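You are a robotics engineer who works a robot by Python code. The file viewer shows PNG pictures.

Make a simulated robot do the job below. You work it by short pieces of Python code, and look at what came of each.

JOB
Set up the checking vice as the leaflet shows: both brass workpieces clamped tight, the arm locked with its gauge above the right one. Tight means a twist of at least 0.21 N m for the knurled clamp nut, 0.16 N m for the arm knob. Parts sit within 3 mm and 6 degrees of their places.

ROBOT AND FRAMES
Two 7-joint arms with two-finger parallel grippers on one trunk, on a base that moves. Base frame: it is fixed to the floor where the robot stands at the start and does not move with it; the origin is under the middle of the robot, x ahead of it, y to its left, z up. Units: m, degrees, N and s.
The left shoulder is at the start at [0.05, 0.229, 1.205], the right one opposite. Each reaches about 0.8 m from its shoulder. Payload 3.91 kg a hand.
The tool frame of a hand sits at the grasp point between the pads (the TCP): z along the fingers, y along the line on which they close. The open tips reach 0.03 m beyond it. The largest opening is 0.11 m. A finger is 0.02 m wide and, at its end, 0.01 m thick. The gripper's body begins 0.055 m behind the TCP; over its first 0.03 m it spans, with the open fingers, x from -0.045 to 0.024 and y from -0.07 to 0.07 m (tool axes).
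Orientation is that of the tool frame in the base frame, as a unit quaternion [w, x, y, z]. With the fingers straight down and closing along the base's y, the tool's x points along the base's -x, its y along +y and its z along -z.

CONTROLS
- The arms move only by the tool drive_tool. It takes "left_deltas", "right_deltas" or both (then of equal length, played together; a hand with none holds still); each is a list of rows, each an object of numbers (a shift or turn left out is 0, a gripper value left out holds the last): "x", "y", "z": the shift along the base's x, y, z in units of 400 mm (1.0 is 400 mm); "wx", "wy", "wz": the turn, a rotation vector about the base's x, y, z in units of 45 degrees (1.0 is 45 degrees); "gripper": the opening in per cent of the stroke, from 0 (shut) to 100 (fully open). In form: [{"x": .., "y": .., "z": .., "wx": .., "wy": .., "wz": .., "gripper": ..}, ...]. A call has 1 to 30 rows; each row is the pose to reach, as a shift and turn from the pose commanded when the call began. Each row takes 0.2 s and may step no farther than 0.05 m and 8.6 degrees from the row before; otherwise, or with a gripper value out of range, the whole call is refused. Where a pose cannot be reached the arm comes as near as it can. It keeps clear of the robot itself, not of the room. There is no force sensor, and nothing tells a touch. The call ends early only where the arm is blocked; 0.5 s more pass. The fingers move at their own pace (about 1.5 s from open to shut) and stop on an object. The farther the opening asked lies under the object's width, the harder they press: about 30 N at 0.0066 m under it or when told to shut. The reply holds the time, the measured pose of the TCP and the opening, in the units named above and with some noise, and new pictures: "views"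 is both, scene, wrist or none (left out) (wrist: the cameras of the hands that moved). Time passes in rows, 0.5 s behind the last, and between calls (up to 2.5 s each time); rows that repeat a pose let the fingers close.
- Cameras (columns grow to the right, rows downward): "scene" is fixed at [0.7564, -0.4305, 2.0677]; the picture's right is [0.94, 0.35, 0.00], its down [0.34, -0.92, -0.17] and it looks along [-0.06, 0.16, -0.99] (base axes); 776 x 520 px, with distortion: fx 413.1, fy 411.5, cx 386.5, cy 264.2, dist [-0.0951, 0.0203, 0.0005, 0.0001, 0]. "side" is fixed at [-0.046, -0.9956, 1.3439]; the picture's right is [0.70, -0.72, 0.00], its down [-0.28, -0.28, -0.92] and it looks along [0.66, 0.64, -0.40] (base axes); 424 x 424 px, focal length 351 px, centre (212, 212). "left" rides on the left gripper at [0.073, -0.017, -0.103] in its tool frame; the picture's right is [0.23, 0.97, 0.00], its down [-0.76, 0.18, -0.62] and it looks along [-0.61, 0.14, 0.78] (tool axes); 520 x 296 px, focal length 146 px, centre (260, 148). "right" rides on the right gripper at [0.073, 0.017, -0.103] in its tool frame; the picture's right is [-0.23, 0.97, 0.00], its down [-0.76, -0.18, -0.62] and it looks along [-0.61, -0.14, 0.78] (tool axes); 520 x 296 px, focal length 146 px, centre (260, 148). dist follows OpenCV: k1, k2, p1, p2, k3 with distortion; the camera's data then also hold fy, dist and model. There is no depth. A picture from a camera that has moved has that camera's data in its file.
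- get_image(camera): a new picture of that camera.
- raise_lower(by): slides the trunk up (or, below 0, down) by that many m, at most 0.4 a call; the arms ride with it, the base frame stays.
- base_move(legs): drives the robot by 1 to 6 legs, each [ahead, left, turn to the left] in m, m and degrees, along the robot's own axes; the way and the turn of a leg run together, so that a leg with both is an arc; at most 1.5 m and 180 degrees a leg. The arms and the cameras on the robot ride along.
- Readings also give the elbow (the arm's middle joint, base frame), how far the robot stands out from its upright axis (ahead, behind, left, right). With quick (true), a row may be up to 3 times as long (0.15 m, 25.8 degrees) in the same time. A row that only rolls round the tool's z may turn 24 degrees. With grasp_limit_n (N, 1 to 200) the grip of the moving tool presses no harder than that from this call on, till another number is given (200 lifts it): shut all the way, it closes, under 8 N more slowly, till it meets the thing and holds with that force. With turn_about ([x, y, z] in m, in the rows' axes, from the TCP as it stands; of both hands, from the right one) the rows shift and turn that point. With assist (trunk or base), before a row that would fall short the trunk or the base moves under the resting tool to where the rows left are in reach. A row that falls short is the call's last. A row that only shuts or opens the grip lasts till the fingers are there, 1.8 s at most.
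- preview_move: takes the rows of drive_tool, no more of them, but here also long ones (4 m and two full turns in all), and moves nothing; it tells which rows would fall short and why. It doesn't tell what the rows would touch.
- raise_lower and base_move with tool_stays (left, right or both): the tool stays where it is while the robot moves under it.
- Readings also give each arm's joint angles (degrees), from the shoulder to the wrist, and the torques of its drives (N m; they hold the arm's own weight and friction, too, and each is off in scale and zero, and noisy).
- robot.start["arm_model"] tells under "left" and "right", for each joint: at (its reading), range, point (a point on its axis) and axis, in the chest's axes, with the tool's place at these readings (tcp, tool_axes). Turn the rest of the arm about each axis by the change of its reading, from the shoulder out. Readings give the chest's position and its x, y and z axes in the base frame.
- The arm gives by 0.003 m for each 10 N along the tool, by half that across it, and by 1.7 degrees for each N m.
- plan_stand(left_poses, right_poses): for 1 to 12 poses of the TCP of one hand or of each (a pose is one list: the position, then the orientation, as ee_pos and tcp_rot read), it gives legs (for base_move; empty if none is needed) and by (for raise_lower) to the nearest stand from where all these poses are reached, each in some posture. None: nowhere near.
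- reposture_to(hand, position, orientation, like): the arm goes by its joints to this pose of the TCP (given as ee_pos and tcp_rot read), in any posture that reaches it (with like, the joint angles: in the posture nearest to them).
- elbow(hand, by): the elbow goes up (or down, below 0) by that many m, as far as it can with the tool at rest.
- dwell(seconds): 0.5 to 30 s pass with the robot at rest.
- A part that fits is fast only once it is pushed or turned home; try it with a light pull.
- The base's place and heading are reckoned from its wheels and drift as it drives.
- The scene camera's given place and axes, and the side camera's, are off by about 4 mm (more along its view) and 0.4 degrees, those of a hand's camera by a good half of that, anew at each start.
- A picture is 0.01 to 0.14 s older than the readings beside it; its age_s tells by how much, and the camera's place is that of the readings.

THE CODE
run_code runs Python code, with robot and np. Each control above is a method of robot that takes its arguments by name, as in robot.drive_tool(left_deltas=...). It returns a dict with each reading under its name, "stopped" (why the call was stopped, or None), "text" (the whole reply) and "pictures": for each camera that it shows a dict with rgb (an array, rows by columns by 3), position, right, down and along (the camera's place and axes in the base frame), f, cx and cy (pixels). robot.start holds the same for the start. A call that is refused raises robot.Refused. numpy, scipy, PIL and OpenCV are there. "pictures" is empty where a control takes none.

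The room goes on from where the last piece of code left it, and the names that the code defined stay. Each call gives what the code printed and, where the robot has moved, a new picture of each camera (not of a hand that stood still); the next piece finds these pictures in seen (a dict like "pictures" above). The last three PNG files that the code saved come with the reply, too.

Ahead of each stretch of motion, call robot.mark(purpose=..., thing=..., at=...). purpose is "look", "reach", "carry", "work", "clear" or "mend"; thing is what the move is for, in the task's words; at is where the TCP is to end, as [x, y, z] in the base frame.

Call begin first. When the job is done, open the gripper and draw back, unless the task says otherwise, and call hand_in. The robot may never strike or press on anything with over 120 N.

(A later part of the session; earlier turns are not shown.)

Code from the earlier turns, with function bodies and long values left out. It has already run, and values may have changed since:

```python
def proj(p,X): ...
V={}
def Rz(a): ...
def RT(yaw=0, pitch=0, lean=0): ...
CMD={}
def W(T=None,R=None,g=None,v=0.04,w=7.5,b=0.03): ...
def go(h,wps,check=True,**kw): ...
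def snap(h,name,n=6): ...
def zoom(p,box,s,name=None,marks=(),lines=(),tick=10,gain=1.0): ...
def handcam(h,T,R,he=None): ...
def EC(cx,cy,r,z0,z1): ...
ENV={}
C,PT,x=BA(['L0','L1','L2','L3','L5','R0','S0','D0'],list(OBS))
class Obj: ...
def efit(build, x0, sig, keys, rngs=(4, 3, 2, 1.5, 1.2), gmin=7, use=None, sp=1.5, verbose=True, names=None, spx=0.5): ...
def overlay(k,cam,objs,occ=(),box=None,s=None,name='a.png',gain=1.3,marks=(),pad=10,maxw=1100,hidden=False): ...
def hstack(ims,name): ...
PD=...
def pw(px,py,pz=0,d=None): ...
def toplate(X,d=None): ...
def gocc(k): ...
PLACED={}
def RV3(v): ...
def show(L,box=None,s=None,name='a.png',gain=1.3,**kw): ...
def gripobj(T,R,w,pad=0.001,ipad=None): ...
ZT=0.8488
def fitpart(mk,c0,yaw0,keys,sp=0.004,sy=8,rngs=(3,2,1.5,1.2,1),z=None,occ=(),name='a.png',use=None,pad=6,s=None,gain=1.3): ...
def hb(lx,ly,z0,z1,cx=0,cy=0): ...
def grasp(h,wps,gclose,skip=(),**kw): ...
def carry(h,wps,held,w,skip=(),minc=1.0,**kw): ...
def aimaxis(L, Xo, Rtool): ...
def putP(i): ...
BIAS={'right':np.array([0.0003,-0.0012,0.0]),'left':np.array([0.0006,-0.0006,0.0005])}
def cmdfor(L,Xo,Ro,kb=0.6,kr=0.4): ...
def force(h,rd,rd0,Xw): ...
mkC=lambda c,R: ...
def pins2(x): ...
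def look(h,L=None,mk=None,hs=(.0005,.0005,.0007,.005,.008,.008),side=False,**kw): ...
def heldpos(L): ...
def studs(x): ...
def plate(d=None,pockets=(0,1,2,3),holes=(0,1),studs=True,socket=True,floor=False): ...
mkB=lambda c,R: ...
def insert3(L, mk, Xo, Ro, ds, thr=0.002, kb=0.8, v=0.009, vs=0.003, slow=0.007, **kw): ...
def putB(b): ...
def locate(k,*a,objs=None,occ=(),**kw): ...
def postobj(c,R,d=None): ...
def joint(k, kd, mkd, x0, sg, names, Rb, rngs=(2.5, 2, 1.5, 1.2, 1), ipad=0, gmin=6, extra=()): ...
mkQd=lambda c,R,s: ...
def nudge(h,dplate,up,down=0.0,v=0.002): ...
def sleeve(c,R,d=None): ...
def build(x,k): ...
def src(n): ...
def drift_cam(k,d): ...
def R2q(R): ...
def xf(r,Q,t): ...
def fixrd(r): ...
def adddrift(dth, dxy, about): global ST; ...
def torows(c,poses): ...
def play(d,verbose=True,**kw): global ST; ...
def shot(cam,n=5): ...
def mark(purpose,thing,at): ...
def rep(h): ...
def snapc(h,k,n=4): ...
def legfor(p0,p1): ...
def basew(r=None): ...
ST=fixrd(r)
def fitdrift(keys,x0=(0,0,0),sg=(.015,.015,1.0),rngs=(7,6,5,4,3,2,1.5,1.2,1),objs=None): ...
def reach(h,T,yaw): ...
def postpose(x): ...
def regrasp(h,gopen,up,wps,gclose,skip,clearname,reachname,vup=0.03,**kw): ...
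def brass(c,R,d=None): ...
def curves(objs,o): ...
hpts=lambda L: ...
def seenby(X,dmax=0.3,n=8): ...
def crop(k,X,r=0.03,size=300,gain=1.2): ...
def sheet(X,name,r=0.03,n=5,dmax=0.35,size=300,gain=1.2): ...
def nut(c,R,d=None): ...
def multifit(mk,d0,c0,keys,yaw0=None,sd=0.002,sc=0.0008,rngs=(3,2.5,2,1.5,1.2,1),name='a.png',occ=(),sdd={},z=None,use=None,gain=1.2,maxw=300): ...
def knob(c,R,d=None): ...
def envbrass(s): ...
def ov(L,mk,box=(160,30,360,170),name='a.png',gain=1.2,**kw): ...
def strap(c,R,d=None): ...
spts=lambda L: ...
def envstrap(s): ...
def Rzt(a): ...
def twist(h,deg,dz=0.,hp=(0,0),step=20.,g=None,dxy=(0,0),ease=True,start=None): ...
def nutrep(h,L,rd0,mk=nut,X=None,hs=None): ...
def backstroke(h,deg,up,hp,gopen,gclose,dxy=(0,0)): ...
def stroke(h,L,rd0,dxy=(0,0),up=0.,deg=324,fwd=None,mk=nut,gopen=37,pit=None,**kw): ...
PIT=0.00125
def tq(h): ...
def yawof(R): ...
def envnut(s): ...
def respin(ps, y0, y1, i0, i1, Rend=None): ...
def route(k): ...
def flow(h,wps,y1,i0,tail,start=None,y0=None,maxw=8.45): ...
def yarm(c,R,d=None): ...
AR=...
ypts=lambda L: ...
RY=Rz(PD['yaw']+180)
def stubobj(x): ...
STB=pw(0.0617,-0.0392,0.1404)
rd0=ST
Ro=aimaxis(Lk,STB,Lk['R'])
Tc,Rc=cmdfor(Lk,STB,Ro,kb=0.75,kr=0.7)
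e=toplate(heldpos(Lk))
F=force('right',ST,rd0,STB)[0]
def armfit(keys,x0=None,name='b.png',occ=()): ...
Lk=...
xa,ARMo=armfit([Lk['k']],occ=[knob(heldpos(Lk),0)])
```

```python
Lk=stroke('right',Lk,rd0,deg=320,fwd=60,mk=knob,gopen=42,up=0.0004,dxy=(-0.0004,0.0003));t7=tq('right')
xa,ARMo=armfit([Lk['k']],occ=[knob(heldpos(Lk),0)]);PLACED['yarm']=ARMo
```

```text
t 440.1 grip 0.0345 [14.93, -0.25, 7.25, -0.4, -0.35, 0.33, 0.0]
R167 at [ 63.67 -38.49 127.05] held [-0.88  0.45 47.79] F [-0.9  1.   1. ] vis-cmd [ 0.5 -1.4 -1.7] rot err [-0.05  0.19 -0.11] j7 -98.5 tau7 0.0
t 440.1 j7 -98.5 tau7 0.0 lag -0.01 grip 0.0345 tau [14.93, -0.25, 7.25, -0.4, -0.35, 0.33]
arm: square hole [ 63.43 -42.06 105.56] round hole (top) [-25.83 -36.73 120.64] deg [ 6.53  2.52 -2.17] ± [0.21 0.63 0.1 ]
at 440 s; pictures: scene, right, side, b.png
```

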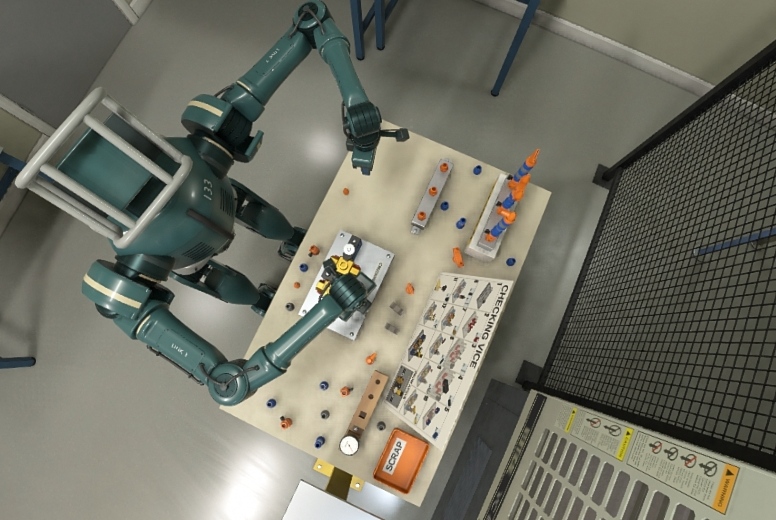

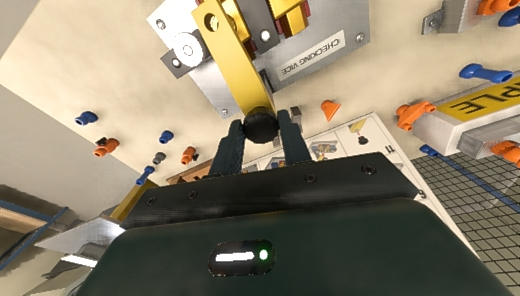

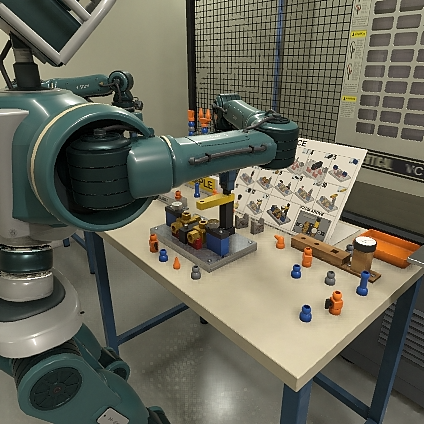

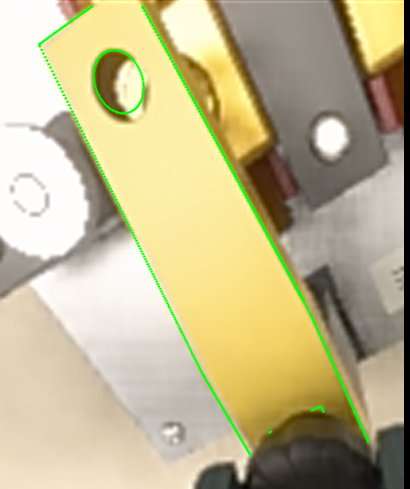

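```python
xa=np.array([0.0003,-0.0005,0.001,0,0.02,-0.027]);PLACED['yarm']=yarm(pw(0.0635+xa[0],-0.039+xa[1],0.1066+xa[2]),RY@RV3(xa[3:6]))
while t7<0.16 and abs(ST['right_grip_width']-0.0345)<0.0007 and ST['right_joint angles'][6]<125 and not ST['stopped']:
    play({'right':twist('right',36,36/360*PIT,(-0.0005,0),step=12,ease=False)},verbose=False);t7=tq('right')
Lk=nutrep('right',Lk,rd0,mk=knob)
snapc('left','L55',8);LO=locate('L55');snap('side','D55',8);C['D55']=C['D0']
xa,ARMo=armfit([Lk['k'],'L55'],occ=[knob(heldpos(Lk),0),gripobj(Lk['T'],Lk['R'],0.0345)])
```

```text
t 441.1 j7 -62.5 tau7 0.02 lag -0.28 grip 0.0345 tau [15.35, 0.13, 6.53, 0.21, -0.18, 0.26]
t 442.3 j7 -26.6 tau7 0.03 lag 0.17 grip 0.0345 tau [15.29, 0.04, 6.8, -0.48, -0.08, 0.2]
t 443.3 j7 8.4 tau7 0.55 lag -0.80 grip 0.0345 tau [16.14, 1.2, 6.9, -0.61, -0.78, -0.14]
R168 at [ 64.01 -38.39 126.82] held [-0.05  0.39 47.85] F [-3.4  0.4  1.1] vis-cmd [ 0.9 -1.1 -1.5] rot err [ 0.23 -0.14 -0.86] j7 8.4 tau7 0.55
L55 n 418 vis-read [ 2.3  -2.25 -1.73] [-0.14  0.01 -0.09] | vis-cmd [ 1.18 -2.92 -0.03] [-0.13 -0.23 -0.17]
arm: square hole [ 64.01 -38.94 106.74] round hole (top) [-24.77 -35.85 125.  ] deg [-0.33  0.68 -2.06] ± [0.23 0.14 0.09]
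at 443 s; pictures: scene, right, side, b.png
```

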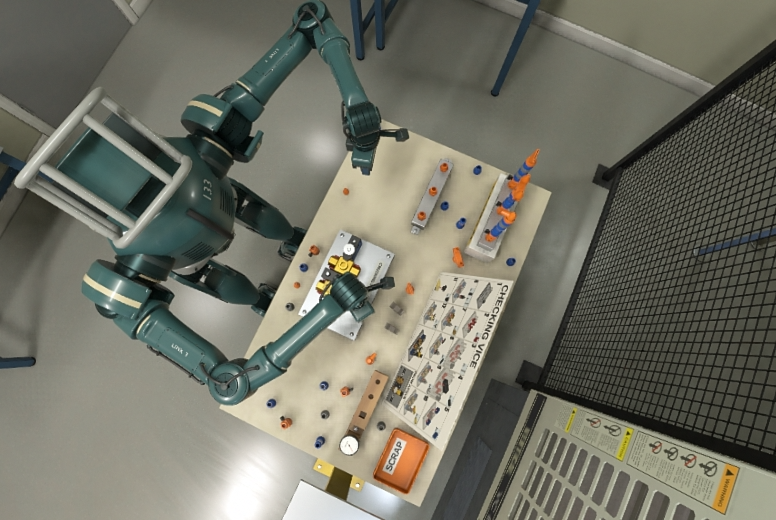

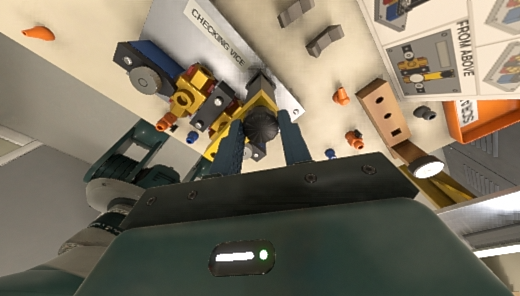

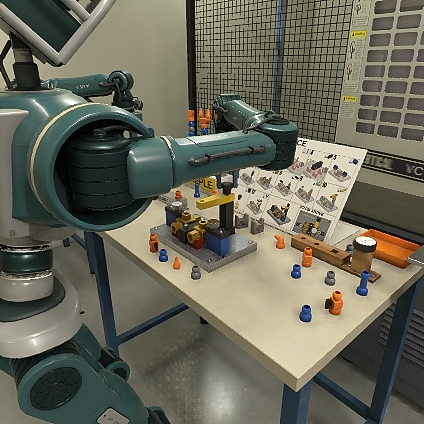

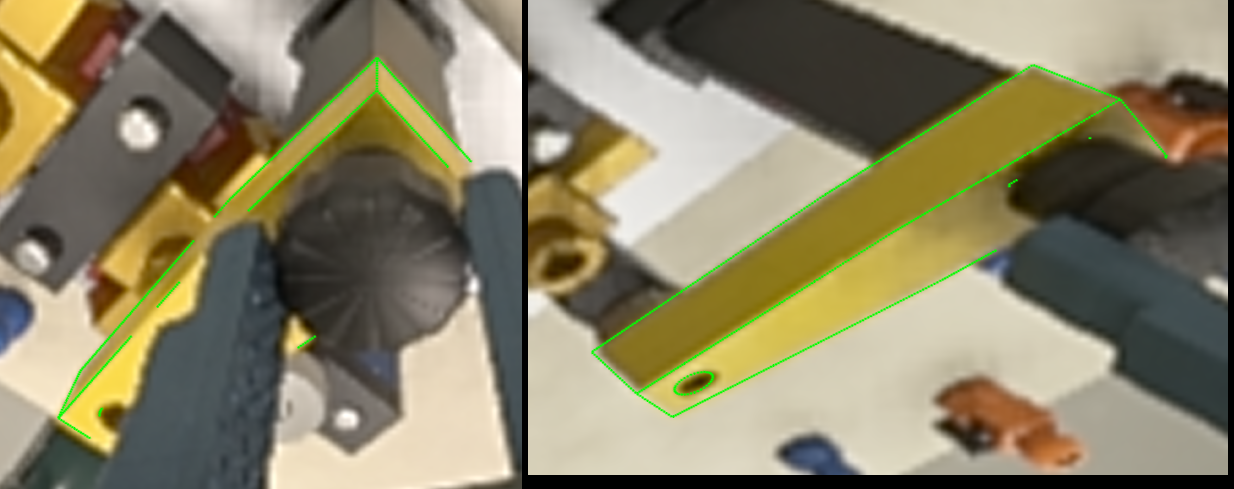

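```python
play({'right':twist('right',-2.6,0,(0,0),step=1.3,ease=False)},verbose=False);tq('right')
Lk=nutrep('right',Lk,rd0,mk=knob)
snapc('left','L56',8);LO=locate('L56')
xa,ARMo=armfit([Lk['k'],'L56'],occ=[knob(heldpos(Lk),0),gripobj(Lk['T'],Lk['R'],0.0345)])
```

```text
t 444.2 j7 6.7 tau7 -0.06 lag -0.04 grip 0.0345 tau [14.27, 0.2, 6.15, -0.49, -0.79, 0.32]
R169 at [ 64.27 -39.25 126.99] held [ 0.09  0.43 47.68] F [-2.5  1.7  3.8] vis-cmd [ 0.8 -2.4 -1.5] rot err [ 0.31  0.29 -0.14] j7 6.7 tau7 -0.06
L56 n 416 vis-read [ 2.35 -2.22 -1.68] [-0.14  0.02 -0.09] | vis-cmd [ 1.33 -2.9  -0.08] [-0.13 -0.22 -0.16]
arm: square hole [ 63.94 -39.45 106.68] round hole (top) [-24.9  -37.48 124.73] deg [-0.74  0.81 -1.42] ± [0.23 0.13 0.09]
at 444 s; pictures: scene, side, b.png
```

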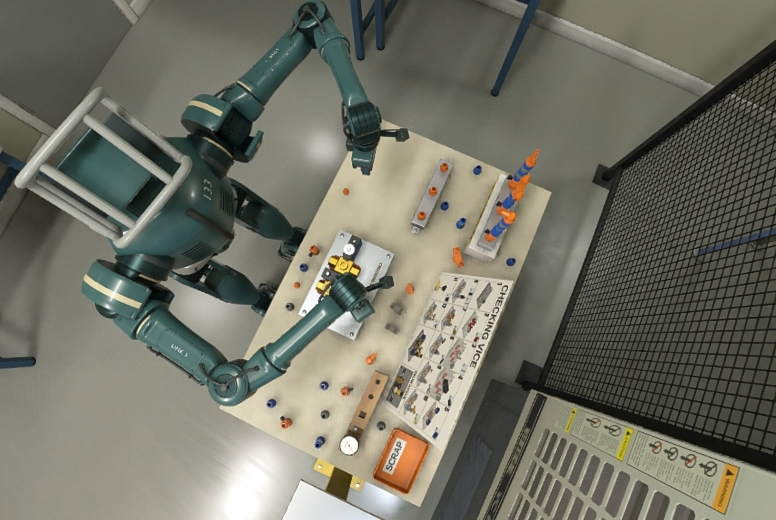

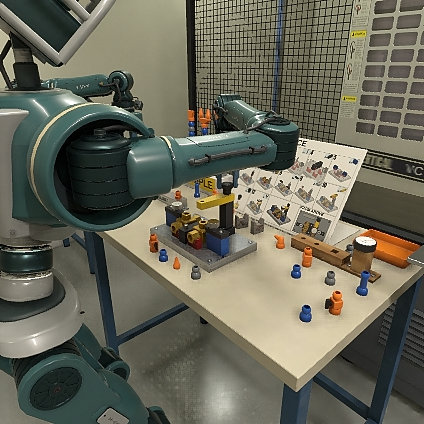

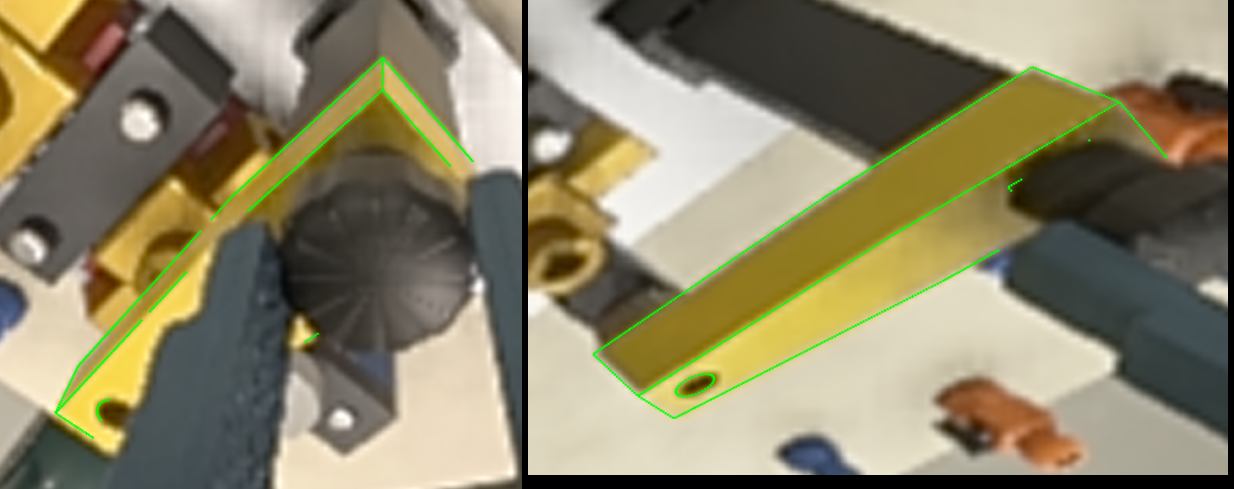

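```python
PLACED['yarm']=ARMo
GA=dict(r=0.0237,z0=0.0712,H=0.021)
def gaugehead(c,R,d=None):
    d=d or GA;o=Obj(c,R);o.cyl(0,0,d['r'],d['z0'],d['z0']+d['H']);return o
print(seenby([0.7595,-0.7343,0.935],0.55,12))
cG,_,GA=multifit(gaugehead,GA,[0.7595,-0.7343],['L118','R17b','R117','R168','D41','S0'],name='a.png',maxw=260)
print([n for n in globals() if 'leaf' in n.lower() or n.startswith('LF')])
zoom(V['R168'],(385,0,485,110),9,'b.png',gain=1.0);
zoom(V['S53'],(335,425,365,460),22,'c.png',gain=0.6);
```

```text
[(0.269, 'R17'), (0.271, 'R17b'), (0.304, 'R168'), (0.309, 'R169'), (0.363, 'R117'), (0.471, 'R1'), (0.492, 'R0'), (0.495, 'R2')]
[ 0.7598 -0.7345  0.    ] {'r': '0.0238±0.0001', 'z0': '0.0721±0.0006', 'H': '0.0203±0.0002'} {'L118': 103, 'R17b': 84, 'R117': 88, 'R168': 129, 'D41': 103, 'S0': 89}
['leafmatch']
at 444 s; pictures: a.png, b.png, c.png
```

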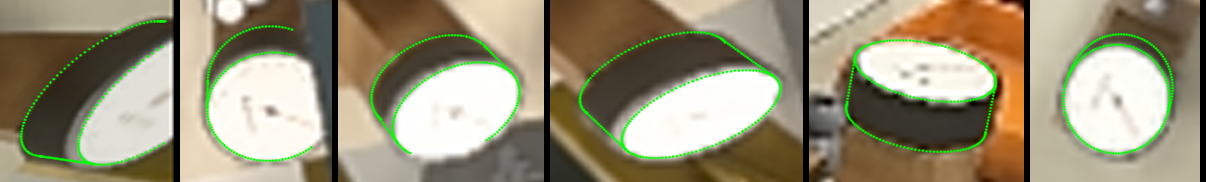

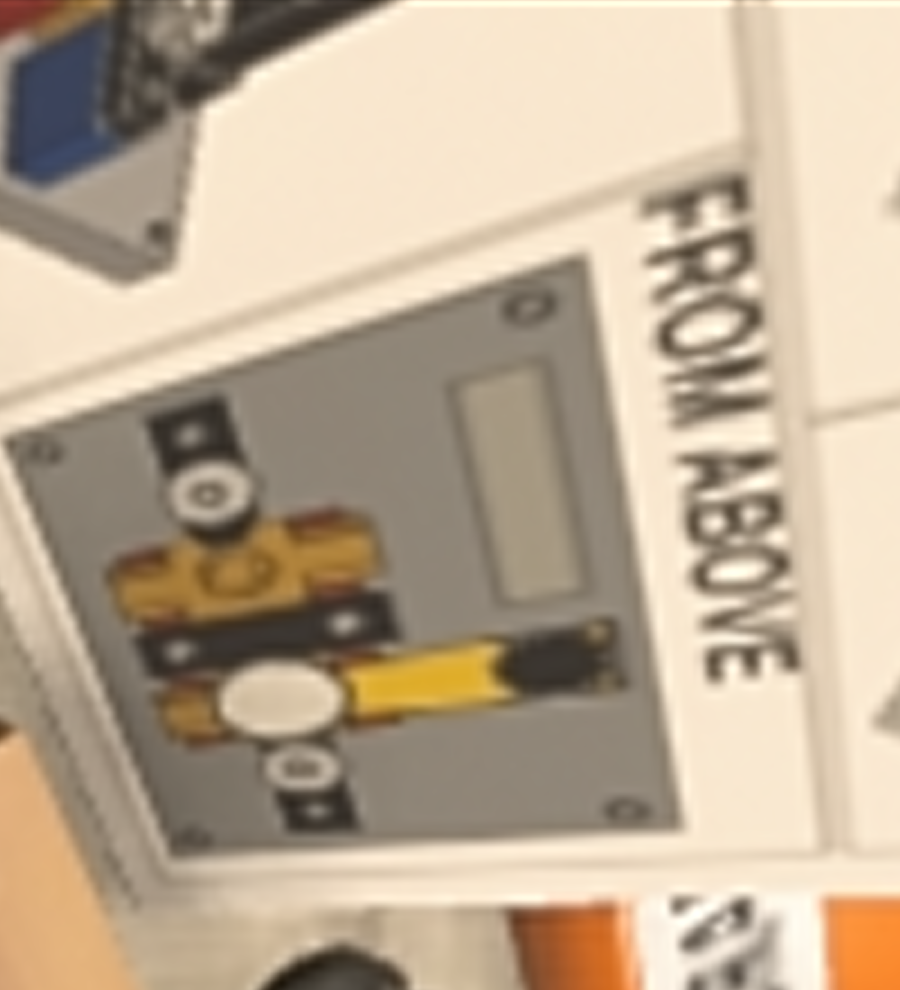

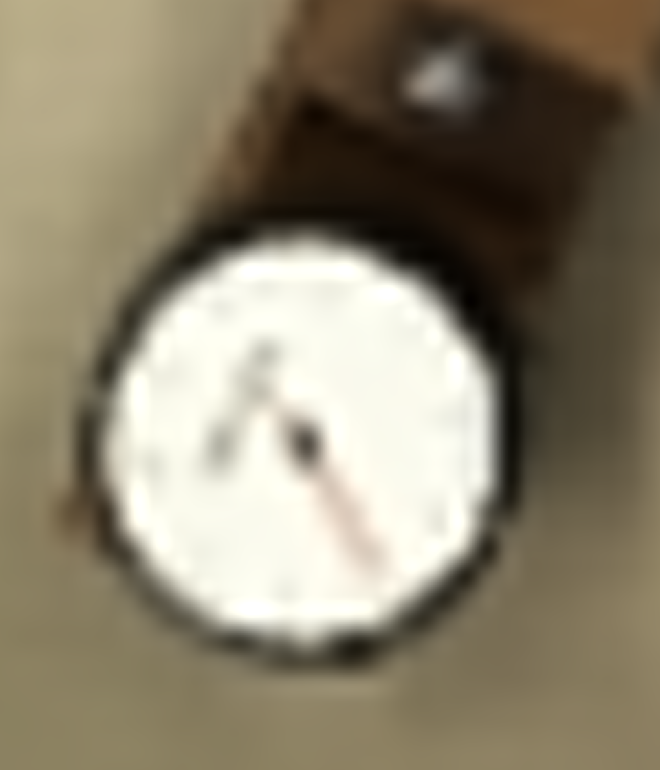

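```python
XK=pw(0.0638,-0.039,0.1265);PLACED['knob']=knob(XK,0);ENV['gauge']=EC(cG[0],cG[1],0.024,ZT,ZT+0.0925)
yG=yawof(CMD['right'][1]);RgG=RT(yG);TgG=np.r_[cG[:2],ZT+0.072+0.004+0.03]-BIAS['right'];Th=TgG+[0,0,0.04];print(yG)
r=regrasp('right',58,0.045,[W(Th+[-0.008,0.03,0.05],RgG,v=0.04,b=0.04),W(Th,v=0.016)],None,(),'arm knob','dial gauge')
ENV['pknob']=EC(XK[0],XK[1],0.018,XK[2],XK[2]+0.029)
snapc('right','R57')
c_,_=fitpart(lambda c,y:gaugehead(c,0),cG,0,['R57'],sy=1e-6,s=8);print(ST['right_elbow'])
snapc('left','L57',8);LO=locate('L57');snap('side','D57',8);C['D57']=C['D0'];snap('scene','S57',8);C['S57']=C['S0']
xa,ARMo=armfit(['L57','S57'],occ=[PLACED['knob']])
```

```text
-125.37031495636494
16 [('pyarm', 23.8, 0), ('gauge', 26.0, 15), ('pstub', 28.0, 0), ('ppost', 32.5, 0), ('psleeve', 45.0, 0)] every row is in reach
right t 449.1 pos [ 0.7582 -0.7334  0.9937] err [-0.3 -0.7 -2.9] grip 0.0635 q [86.4, 28.1, -84.0, 34.2, -95.4, 89.8, -54.9] tau [17.44, -0.4, 4.44, 0.55, -0.15, 0.03, 0.0]
fit {'R57': (160, 0.47)}
  x 0.76024±0.0001, y -0.73425±0.0001, yaw 0±1e-06
[np.float64(0.4568259344535782), np.float64(-0.710213487314518), np.float64(1.1867)]
L57 n 417 vis-read [ 2.53 -2.19 -1.62] [-0.13  0.03 -0.11] | vis-cmd [ 1.71 -2.96 -0.02] [-0.12 -0.2  -0.18]
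arm: square hole [ 64.2  -39.38 106.93] round hole (top) [-24.76 -38.06 124.47] deg [ 0.46  1.13 -0.75] ± [0.32 0.21 0.3 ]
at 449 s; pictures: scene, right, side, a.png, b.png
```

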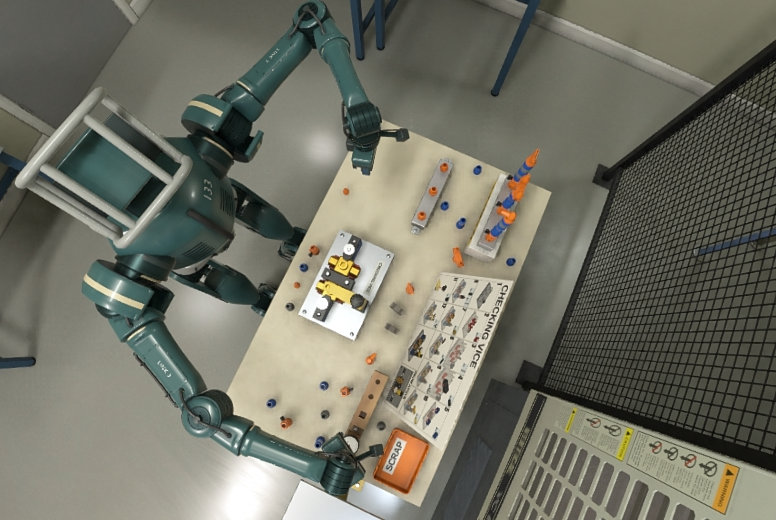

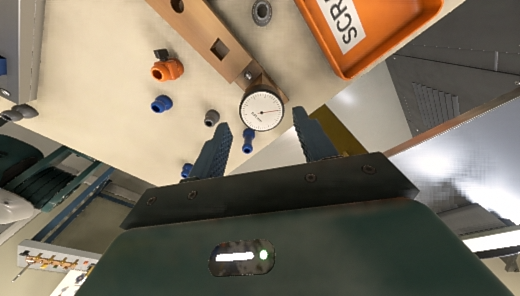

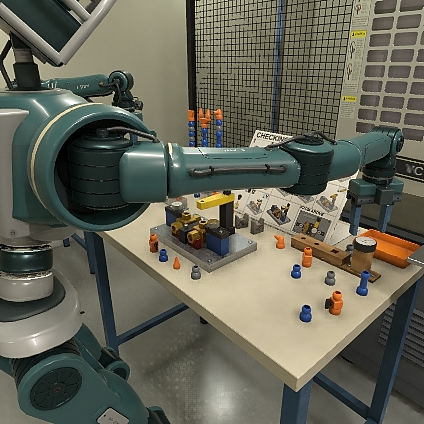

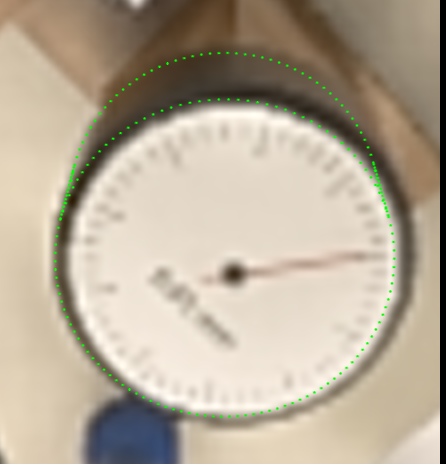

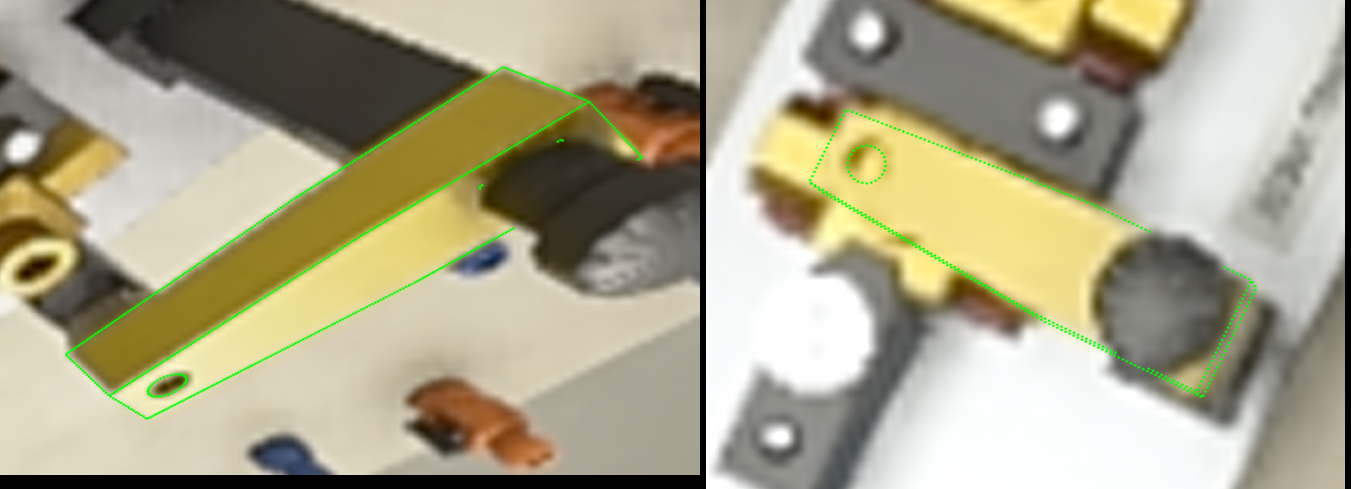

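```python
GA=dict(r=0.0247,z0=0.0721,H=0.0195,rd=0.0226)
def gaugehead(c,R,d=None):
    d=d or GA;o=Obj(c,R);o.cyl(0,0,d['r'],d['z0'],d['z0']+d['H']);o.ring(0,0,d['z0']+d['H']+0.0003,d['rd']);return o
cG2,_,GA=multifit(gaugehead,GA,[0.7606,-0.7340],['R57','L118','R168','D41','S0'],name='a.png',maxw=300,rngs=(1.2,1,1,1),sd=0.001)
c_,_=fitpart(lambda c,y:gaugehead(c,0),cG2,0,['R57'],sy=1e-6,s=8,rngs=(1.2,1,1),name='b.png')
```

```text
[ 0.7601 -0.7348  0.    ] {'r': '0.0236±0.0001', 'z0': '0.0717±0.0005', 'H': '0.0202±0.0002', 'rd': '0.0234±0.0001'} {'R57': 280, 'L118': 151, 'R168': 199, 'D41': 164, 'S0': 147}
fit {'R57': (267, 0.24)}
  x 0.76062±6e-05, y -0.73565±6.1e-05, yaw 0±1e-06
at 449 s; pictures: a.png, b.png
```

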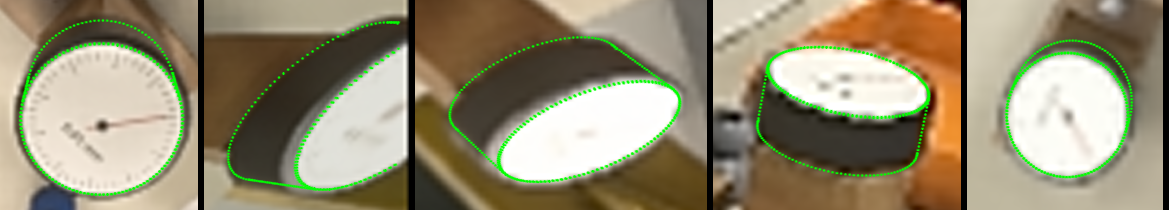

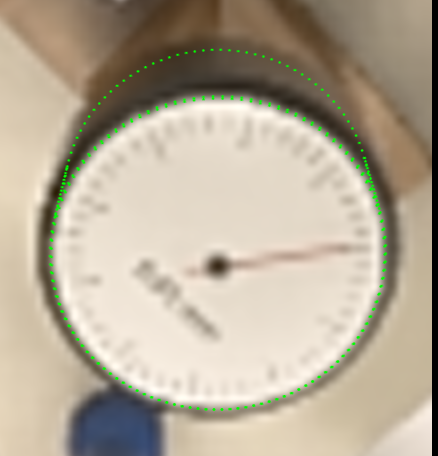

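```python
GA=dict(r=0.0252,H=0.0202,rd=0.0234,rs=0.004,Ls=0.06)
def gauge(c,R,d=None,stem=True):   # origin: underside of the head
    d=d or GA;o=Obj(c,R);o.cyl(0,0,d['r'],0,d['H']-0.0005,e='bv');o.ring(0,0,d['H'],d['rd'])
    if stem: o.cyl(0,0,d['rs'],-d['Ls'],0,e='v')
    return o
gh=lambda c,R:gauge(c,R,stem=False)
cG=c_;TgG=np.r_[cG[:2],ZT+0.0717+0.0045+0.03]-np.array([0.0006,-0.0018,-0.003])
r=grasp('right',[W(TgG+[0,0,0.014],v=0.012,b=0.003),W(TgG,v=0.005)],0,skip=('gauge',))
snapc('right','R58');Lg=locate('R58',gh,np.array([0,0,0.0345]),RgG.T,(.002,.002,.002,.01,.01,1e-6),objs=[],sp=1e-6,rngs=(1.5,1.2,1,1));show(Lg,maxw=600)
rd0=ST
if 0.045<ST['right_grip_width']<0.053:
    T0=CMD['right'][0].copy();mark('carry','dial gauge',pw(PD['wl'],-0.039,0.16))
    go('right',[W(T0+[0,0,0.012],v=0.005,b=0.003),W(T0+[0,0,0.09],v=0.014)]);print(force('right',ST,rd0,CMD['right'][0]))
    snap('side','D58',10);C['D58']=C['D0'];zoom(V['D58'],(335,175,400,290),8,'b.png',gain=1.2)
```

```text
6 [('holder', 51.3, 5), ('tubeR', 57.9, 5), ('greyR', 62.5, 5), ('valveR1', 70.5, 5), ('greyB', 79.2, 5)] every row is in reach
right t 451.6 pos [ 0.759  -0.735   0.9565] err [-1.  -1.2 -1.5] grip 0.051 q [83.0, 26.0, -84.2, 29.4, -95.4, 86.1, -57.5] tau [17.87, 0.52, 3.97, -0.26, -0.52, -0.2, -0.04]
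R58 n 159 vis-read [ 0.8 -1.5 -1.2] [-0.2   0.03  0.08] | vis-cmd [-0.23 -2.69 -2.7 ] [-0.12  0.13  0.33]
   held [ 2.03  0.68 32.44] ± [0.2 0.1 0.3] deg [-0.13  0.01  0.  ] | plate mm [ 201.99 -390.97   50.19] yaw 5.36 tilt [0.01 0.2 ]
right t 453.8 pos [ 0.7593 -0.7344  1.0471] err [-0.7 -0.6 -0.9] grip 0.051 q [91.7, 26.7, -83.9, 31.1, -95.2, 95.0, -56.6] tau [18.52, -0.44, 4.8, 0.61, -0.03, 0.2, 0.0]
(array([ 2.0348, -2.673 , -2.0166]), array([-0.17,  0.19,  0.31,  0.15, -0.  , -0.  ,  0.04]))
at 454 s; pictures: scene, right, side, a.png, b.png
```

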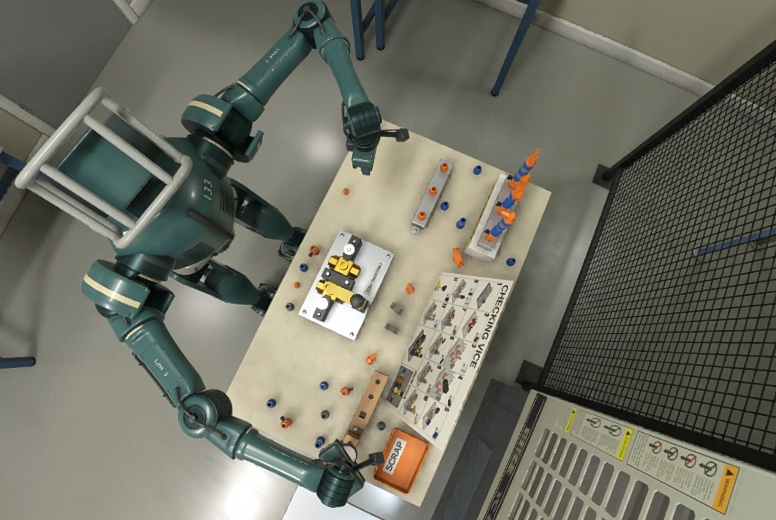

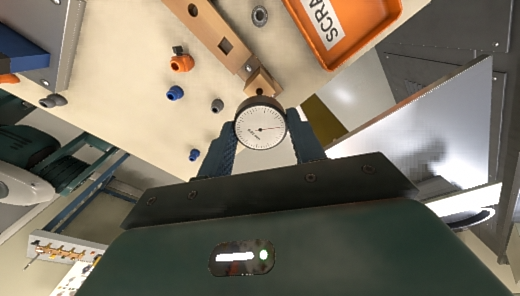

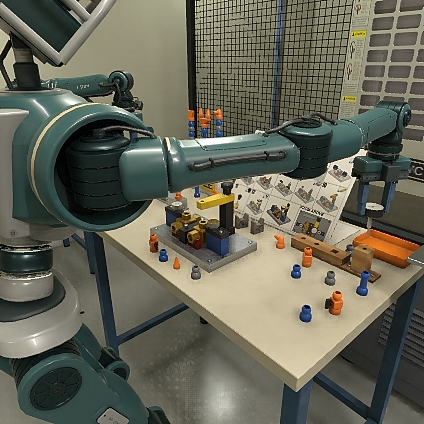

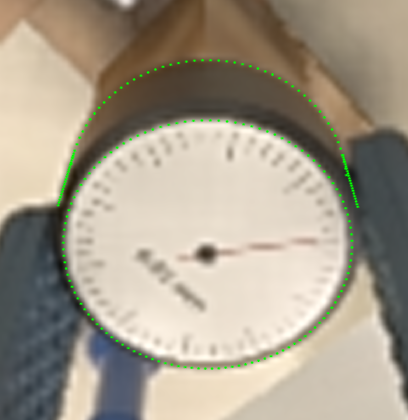

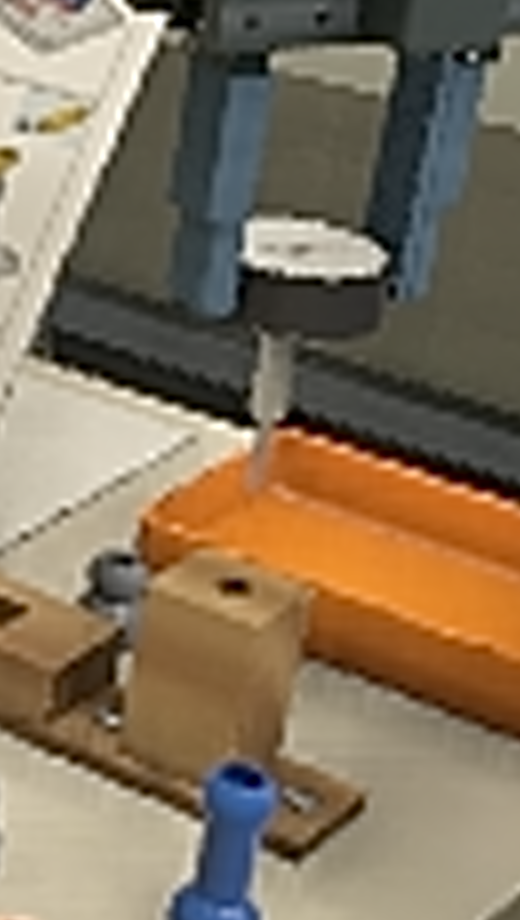

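```python
snapc('right','R59',6);Lg=locate('R59',gh,Lg['hp'],RgG.T,(.001,.001,.001,.01,.01,1e-6),objs=[],sp=1e-6,rngs=(1.5,1.2,1,1))
Xg=heldpos(Lg);print(Xg)
hstack([overlay('D58',C['D58'],[gauge(Xg,0)],box=(345,195,395,262),s=12,name=None,gain=1.2),zoom(V['D58'],(345,195,395,262),12,None,gain=1.2),zoom(V['R59'],(235,60,290,125),12,None,gain=1.3,marks=[proj(C['R59'],np.array([np.r_[cG[:2],ZT+0.0717]]))])],'a.png')
```

```text
R59 n 161 vis-read [ 0.8 -1.5 -1.2] [-0.2   0.03  0.08] | vis-cmd [ 0.06 -2.09 -2.1 ] [-0.29  0.07  0.24]
   held [ 2.41  0.61 31.28] ± [0.2 0.1 0.3] deg [ 0.3  -0.05  0.  ] | plate mm [ 202.41 -390.08  141.95] yaw 5.26 tilt [0.33 0.19]
[ 0.7619 -0.7345  1.0146]
at 454 s; pictures: a.png
```

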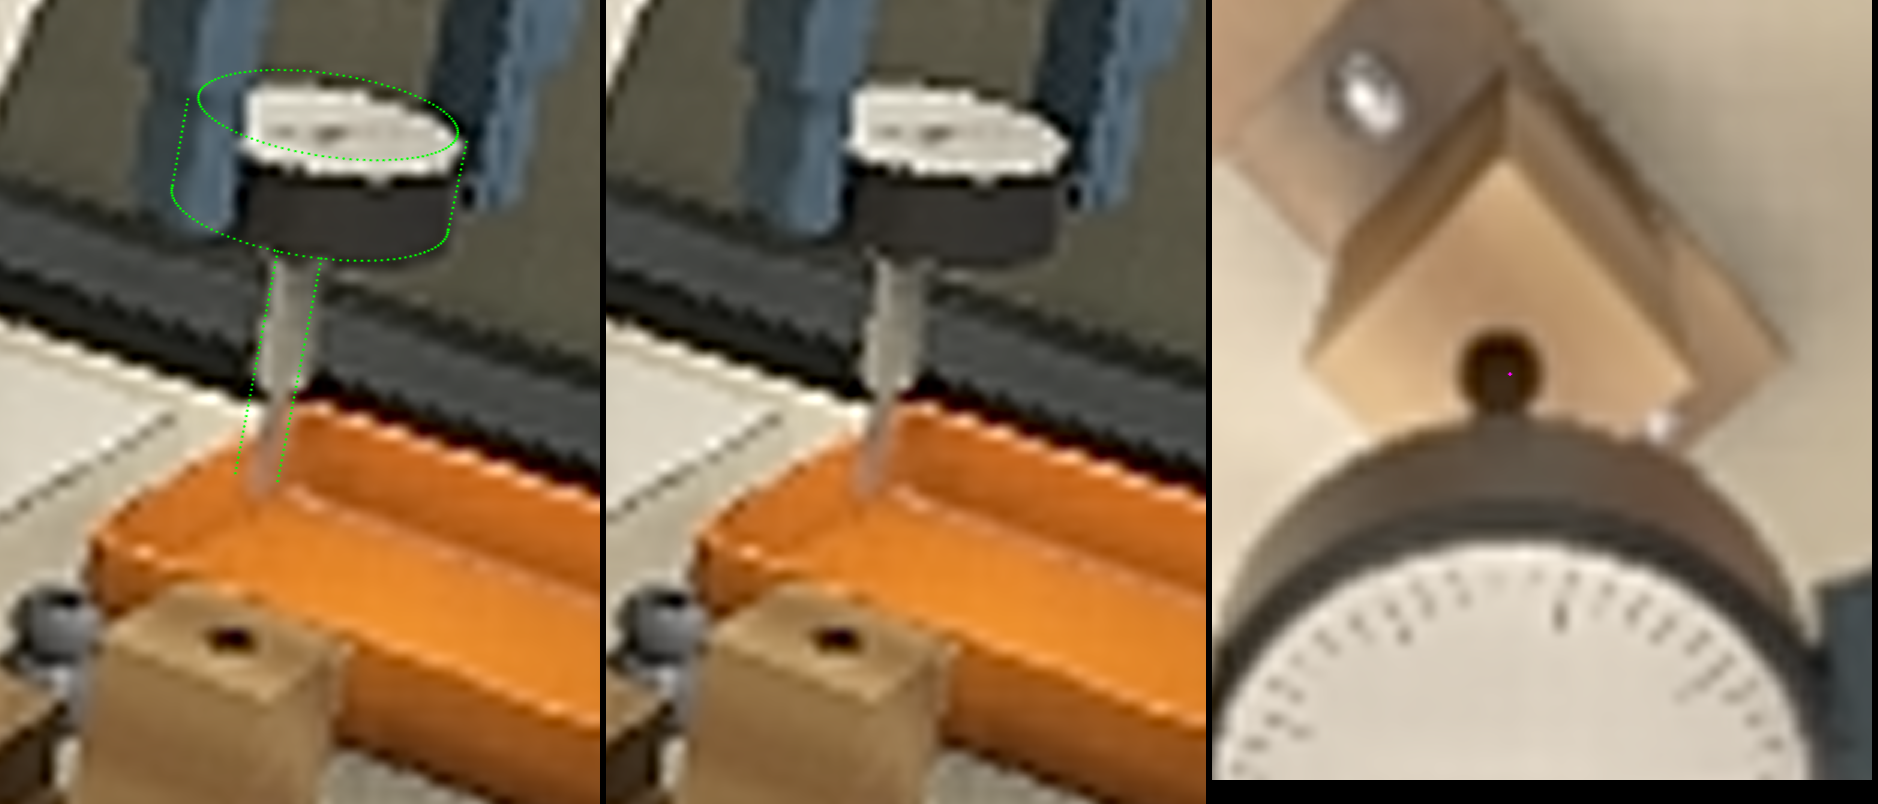

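```python
GA=dict(r=0.0255,H=0.0202,rd=0.0237,rs=0.0047,L1=0.037,rp=0.0022,Ls=0.061)
def gauge(c,R,d=None,stem=True):
    d=d or GA;o=Obj(c,R);o.cyl(0,0,d['r'],0,d['H']-0.0005,e='bv');o.ring(0,0,d['H'],d['rd'])
    if stem: o.cyl(0,0,d['rs'],-d['L1'],0,e='vb');o.cyl(0,0,d['rp'],-d['Ls'],-d['L1'],e='vb')
    return o
nm=list(GA);Tt,Rt=Lg['T'],Lg['R']
def b(x,k):
    T=Tt+x[12:15];return (handcam('right',T,Rt) if k=='R59' else C[k]),[gauge(T+Rt@x[:3],Rt@RV3(np.r_[x[3:5],0])@RgG.T,dict(zip(nm,x[5:12])))],[gripobj(T,Rt,0.051,0.0006)]
x=efit(b,np.r_[0.0015,0.0005,0.033,0,0,list(GA.values()),0,0,0],[.002,.001,.002,.004,.004,.0002,.0007,.0005,.0004,.002,.0004,.002,.001,.001,.001],['R59','D58'],rngs=(1.5,1.2,1,1),names=['hx','hy','hz','rx','ry']+nm+['t']*3,sp=0.7)
hstack([overlay(k,*b(x,k),name=None,s=12,gain=1.2) for k in ['R59','D58']],'a.png')
```

```text
fit {'R59': (172, 0.16), 'D58': (170, 0.14)}
  hx 0.001651±0.00031, hy 0.00061844±0.00011, hz 0.031799±0.0006, rx 0.00053442±0.0031, ry -0.00078321±0.0032, r 0.025683±0.00014, H 0.01947±0.00029, rd 0.023665±0.00011, rs 0.0047805±0.0002, L1 0.035047±0.0006, rp 0.0022315±0.00024, Ls 0.059976±0.001, t -0.00035125±0.00091, t -9.0486e-05±0.0004, t -0.0015916±0.00064
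at 454 s; pictures: a.png
```

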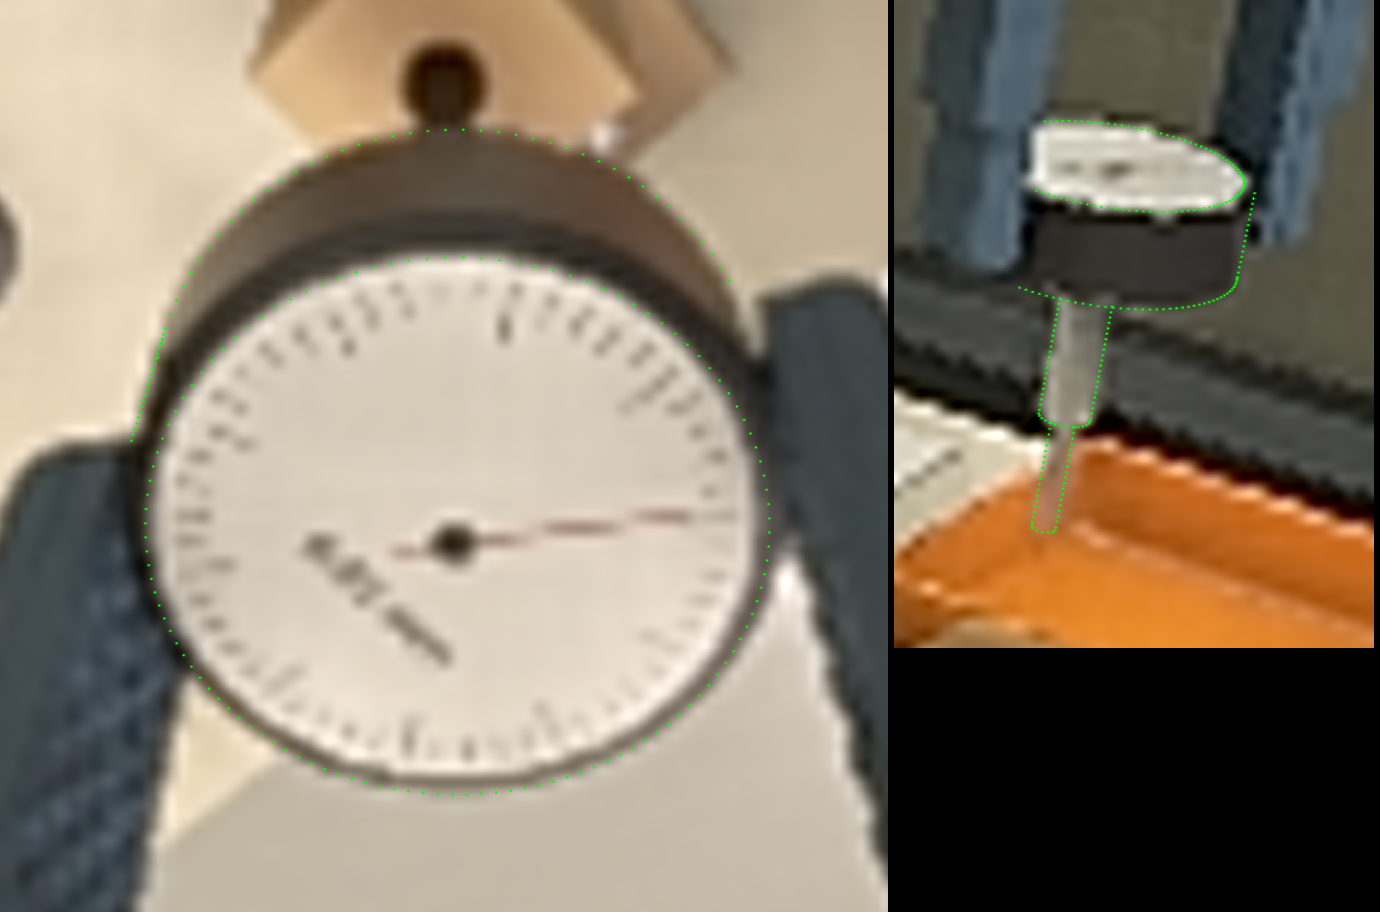

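```python
GA=dict(zip(nm,map(float,x[5:12])));Lg['hp']=x[:3].copy();Lg['hR']=RgG.T.copy();ENV.pop('gauge',None)
XG=pw(-0.0248,-0.038,0.1247)
Tc=XG+[0,0,0.060+0.007]-RgG@Lg['hp']-BIAS['right'];T0=CMD['right'][0].copy()
gp=np.r_[hb(0.036,0.036,0.012,0.032),hb(0.008,0.008,0.032,0.092,0.0016,0)]
mark('carry','dial gauge',Tc-[0,0,0.067])
r=carry('right',[W(T0+[-0.03,0.05,0.05],v=0.035,b=0.04),W(Tc+[0.008,-0.018,0.018],RgG,v=0.04,b=0.018),W(Tc+[0,0,0.007],v=0.012,b=0.003),W(Tc,v=0.004)],gp,0.051)
HG=(.0004,.0003,.0005,.003,.003,1e-6)
Lg=look('right',Lg,gh,hs=HG,rngs=(2,1.5,1.2,1,1));k=Lg['k']
snapc('left','L60',8);LO=locate('L60');snap('side','D60',10);C['D60']=C['D0']
Go=lambda L:gauge(heldpos(L),L['R']@L['hR'])
xa,ARMo=armfit([k,'L60'],occ=[PLACED['knob'],Go(Lg),gripobj(Lg['T'],Lg['R'],0.051)])
hstack([overlay(kk,C[kk],[Go(Lg),ARMo],gocc(kk)+[gripobj(Lg['T'],Lg['R'],0.051),PLACED['knob']],name=None,maxw=700) for kk in ['L60','D60']],'a.png')
```

```text
16 [('pyarm', 6.9, 15), ('pknob', 52.6, 10), ('pnut-1', 57.4, 15), ('studR0', 61.6, 15), ('ppost', 64.5, 10)] every row is in reach
right t 457.3 pos [ 0.5622 -0.3631  1.097 ] err [-1.5 -0.  -1. ] grip 0.051 q [96.4, 15.6, -82.3, 99.0, -82.3, 98.4, 23.5] tau [13.77, 0.79, 7.98, -0.34, -0.14, -0.02, -0.01]
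R170 n 398 vis-read [ 2.35 -1.01 -0.99] [-0.2   0.03  0.02] | vis-cmd [ 0.83 -1.03 -1.95] [-0.26  0.1   0.21]
   held [ 1.6   0.48 32.19] ± [0.1 0.1 0.2] deg [ 0.01  0.04 -0.  ] | plate mm [-25.52 -37.39 191.16] yaw 5.23 tilt [0.06 0.23]
L60 n 419 vis-read [ 2.26 -2.32 -2.01] [-0.14  0.02 -0.07] | vis-cmd [ 1.54 -3.09 -0.51] [-0.13 -0.2  -0.14]
arm: square hole [ 64.48 -39.19 106.22] round hole (top) [-24.27 -37.28 124.75] deg [-0.9   0.51 -1.43] ± [0.22 0.16 0.09]
at 457 s; pictures: scene, right, side, b.png, a.png
```

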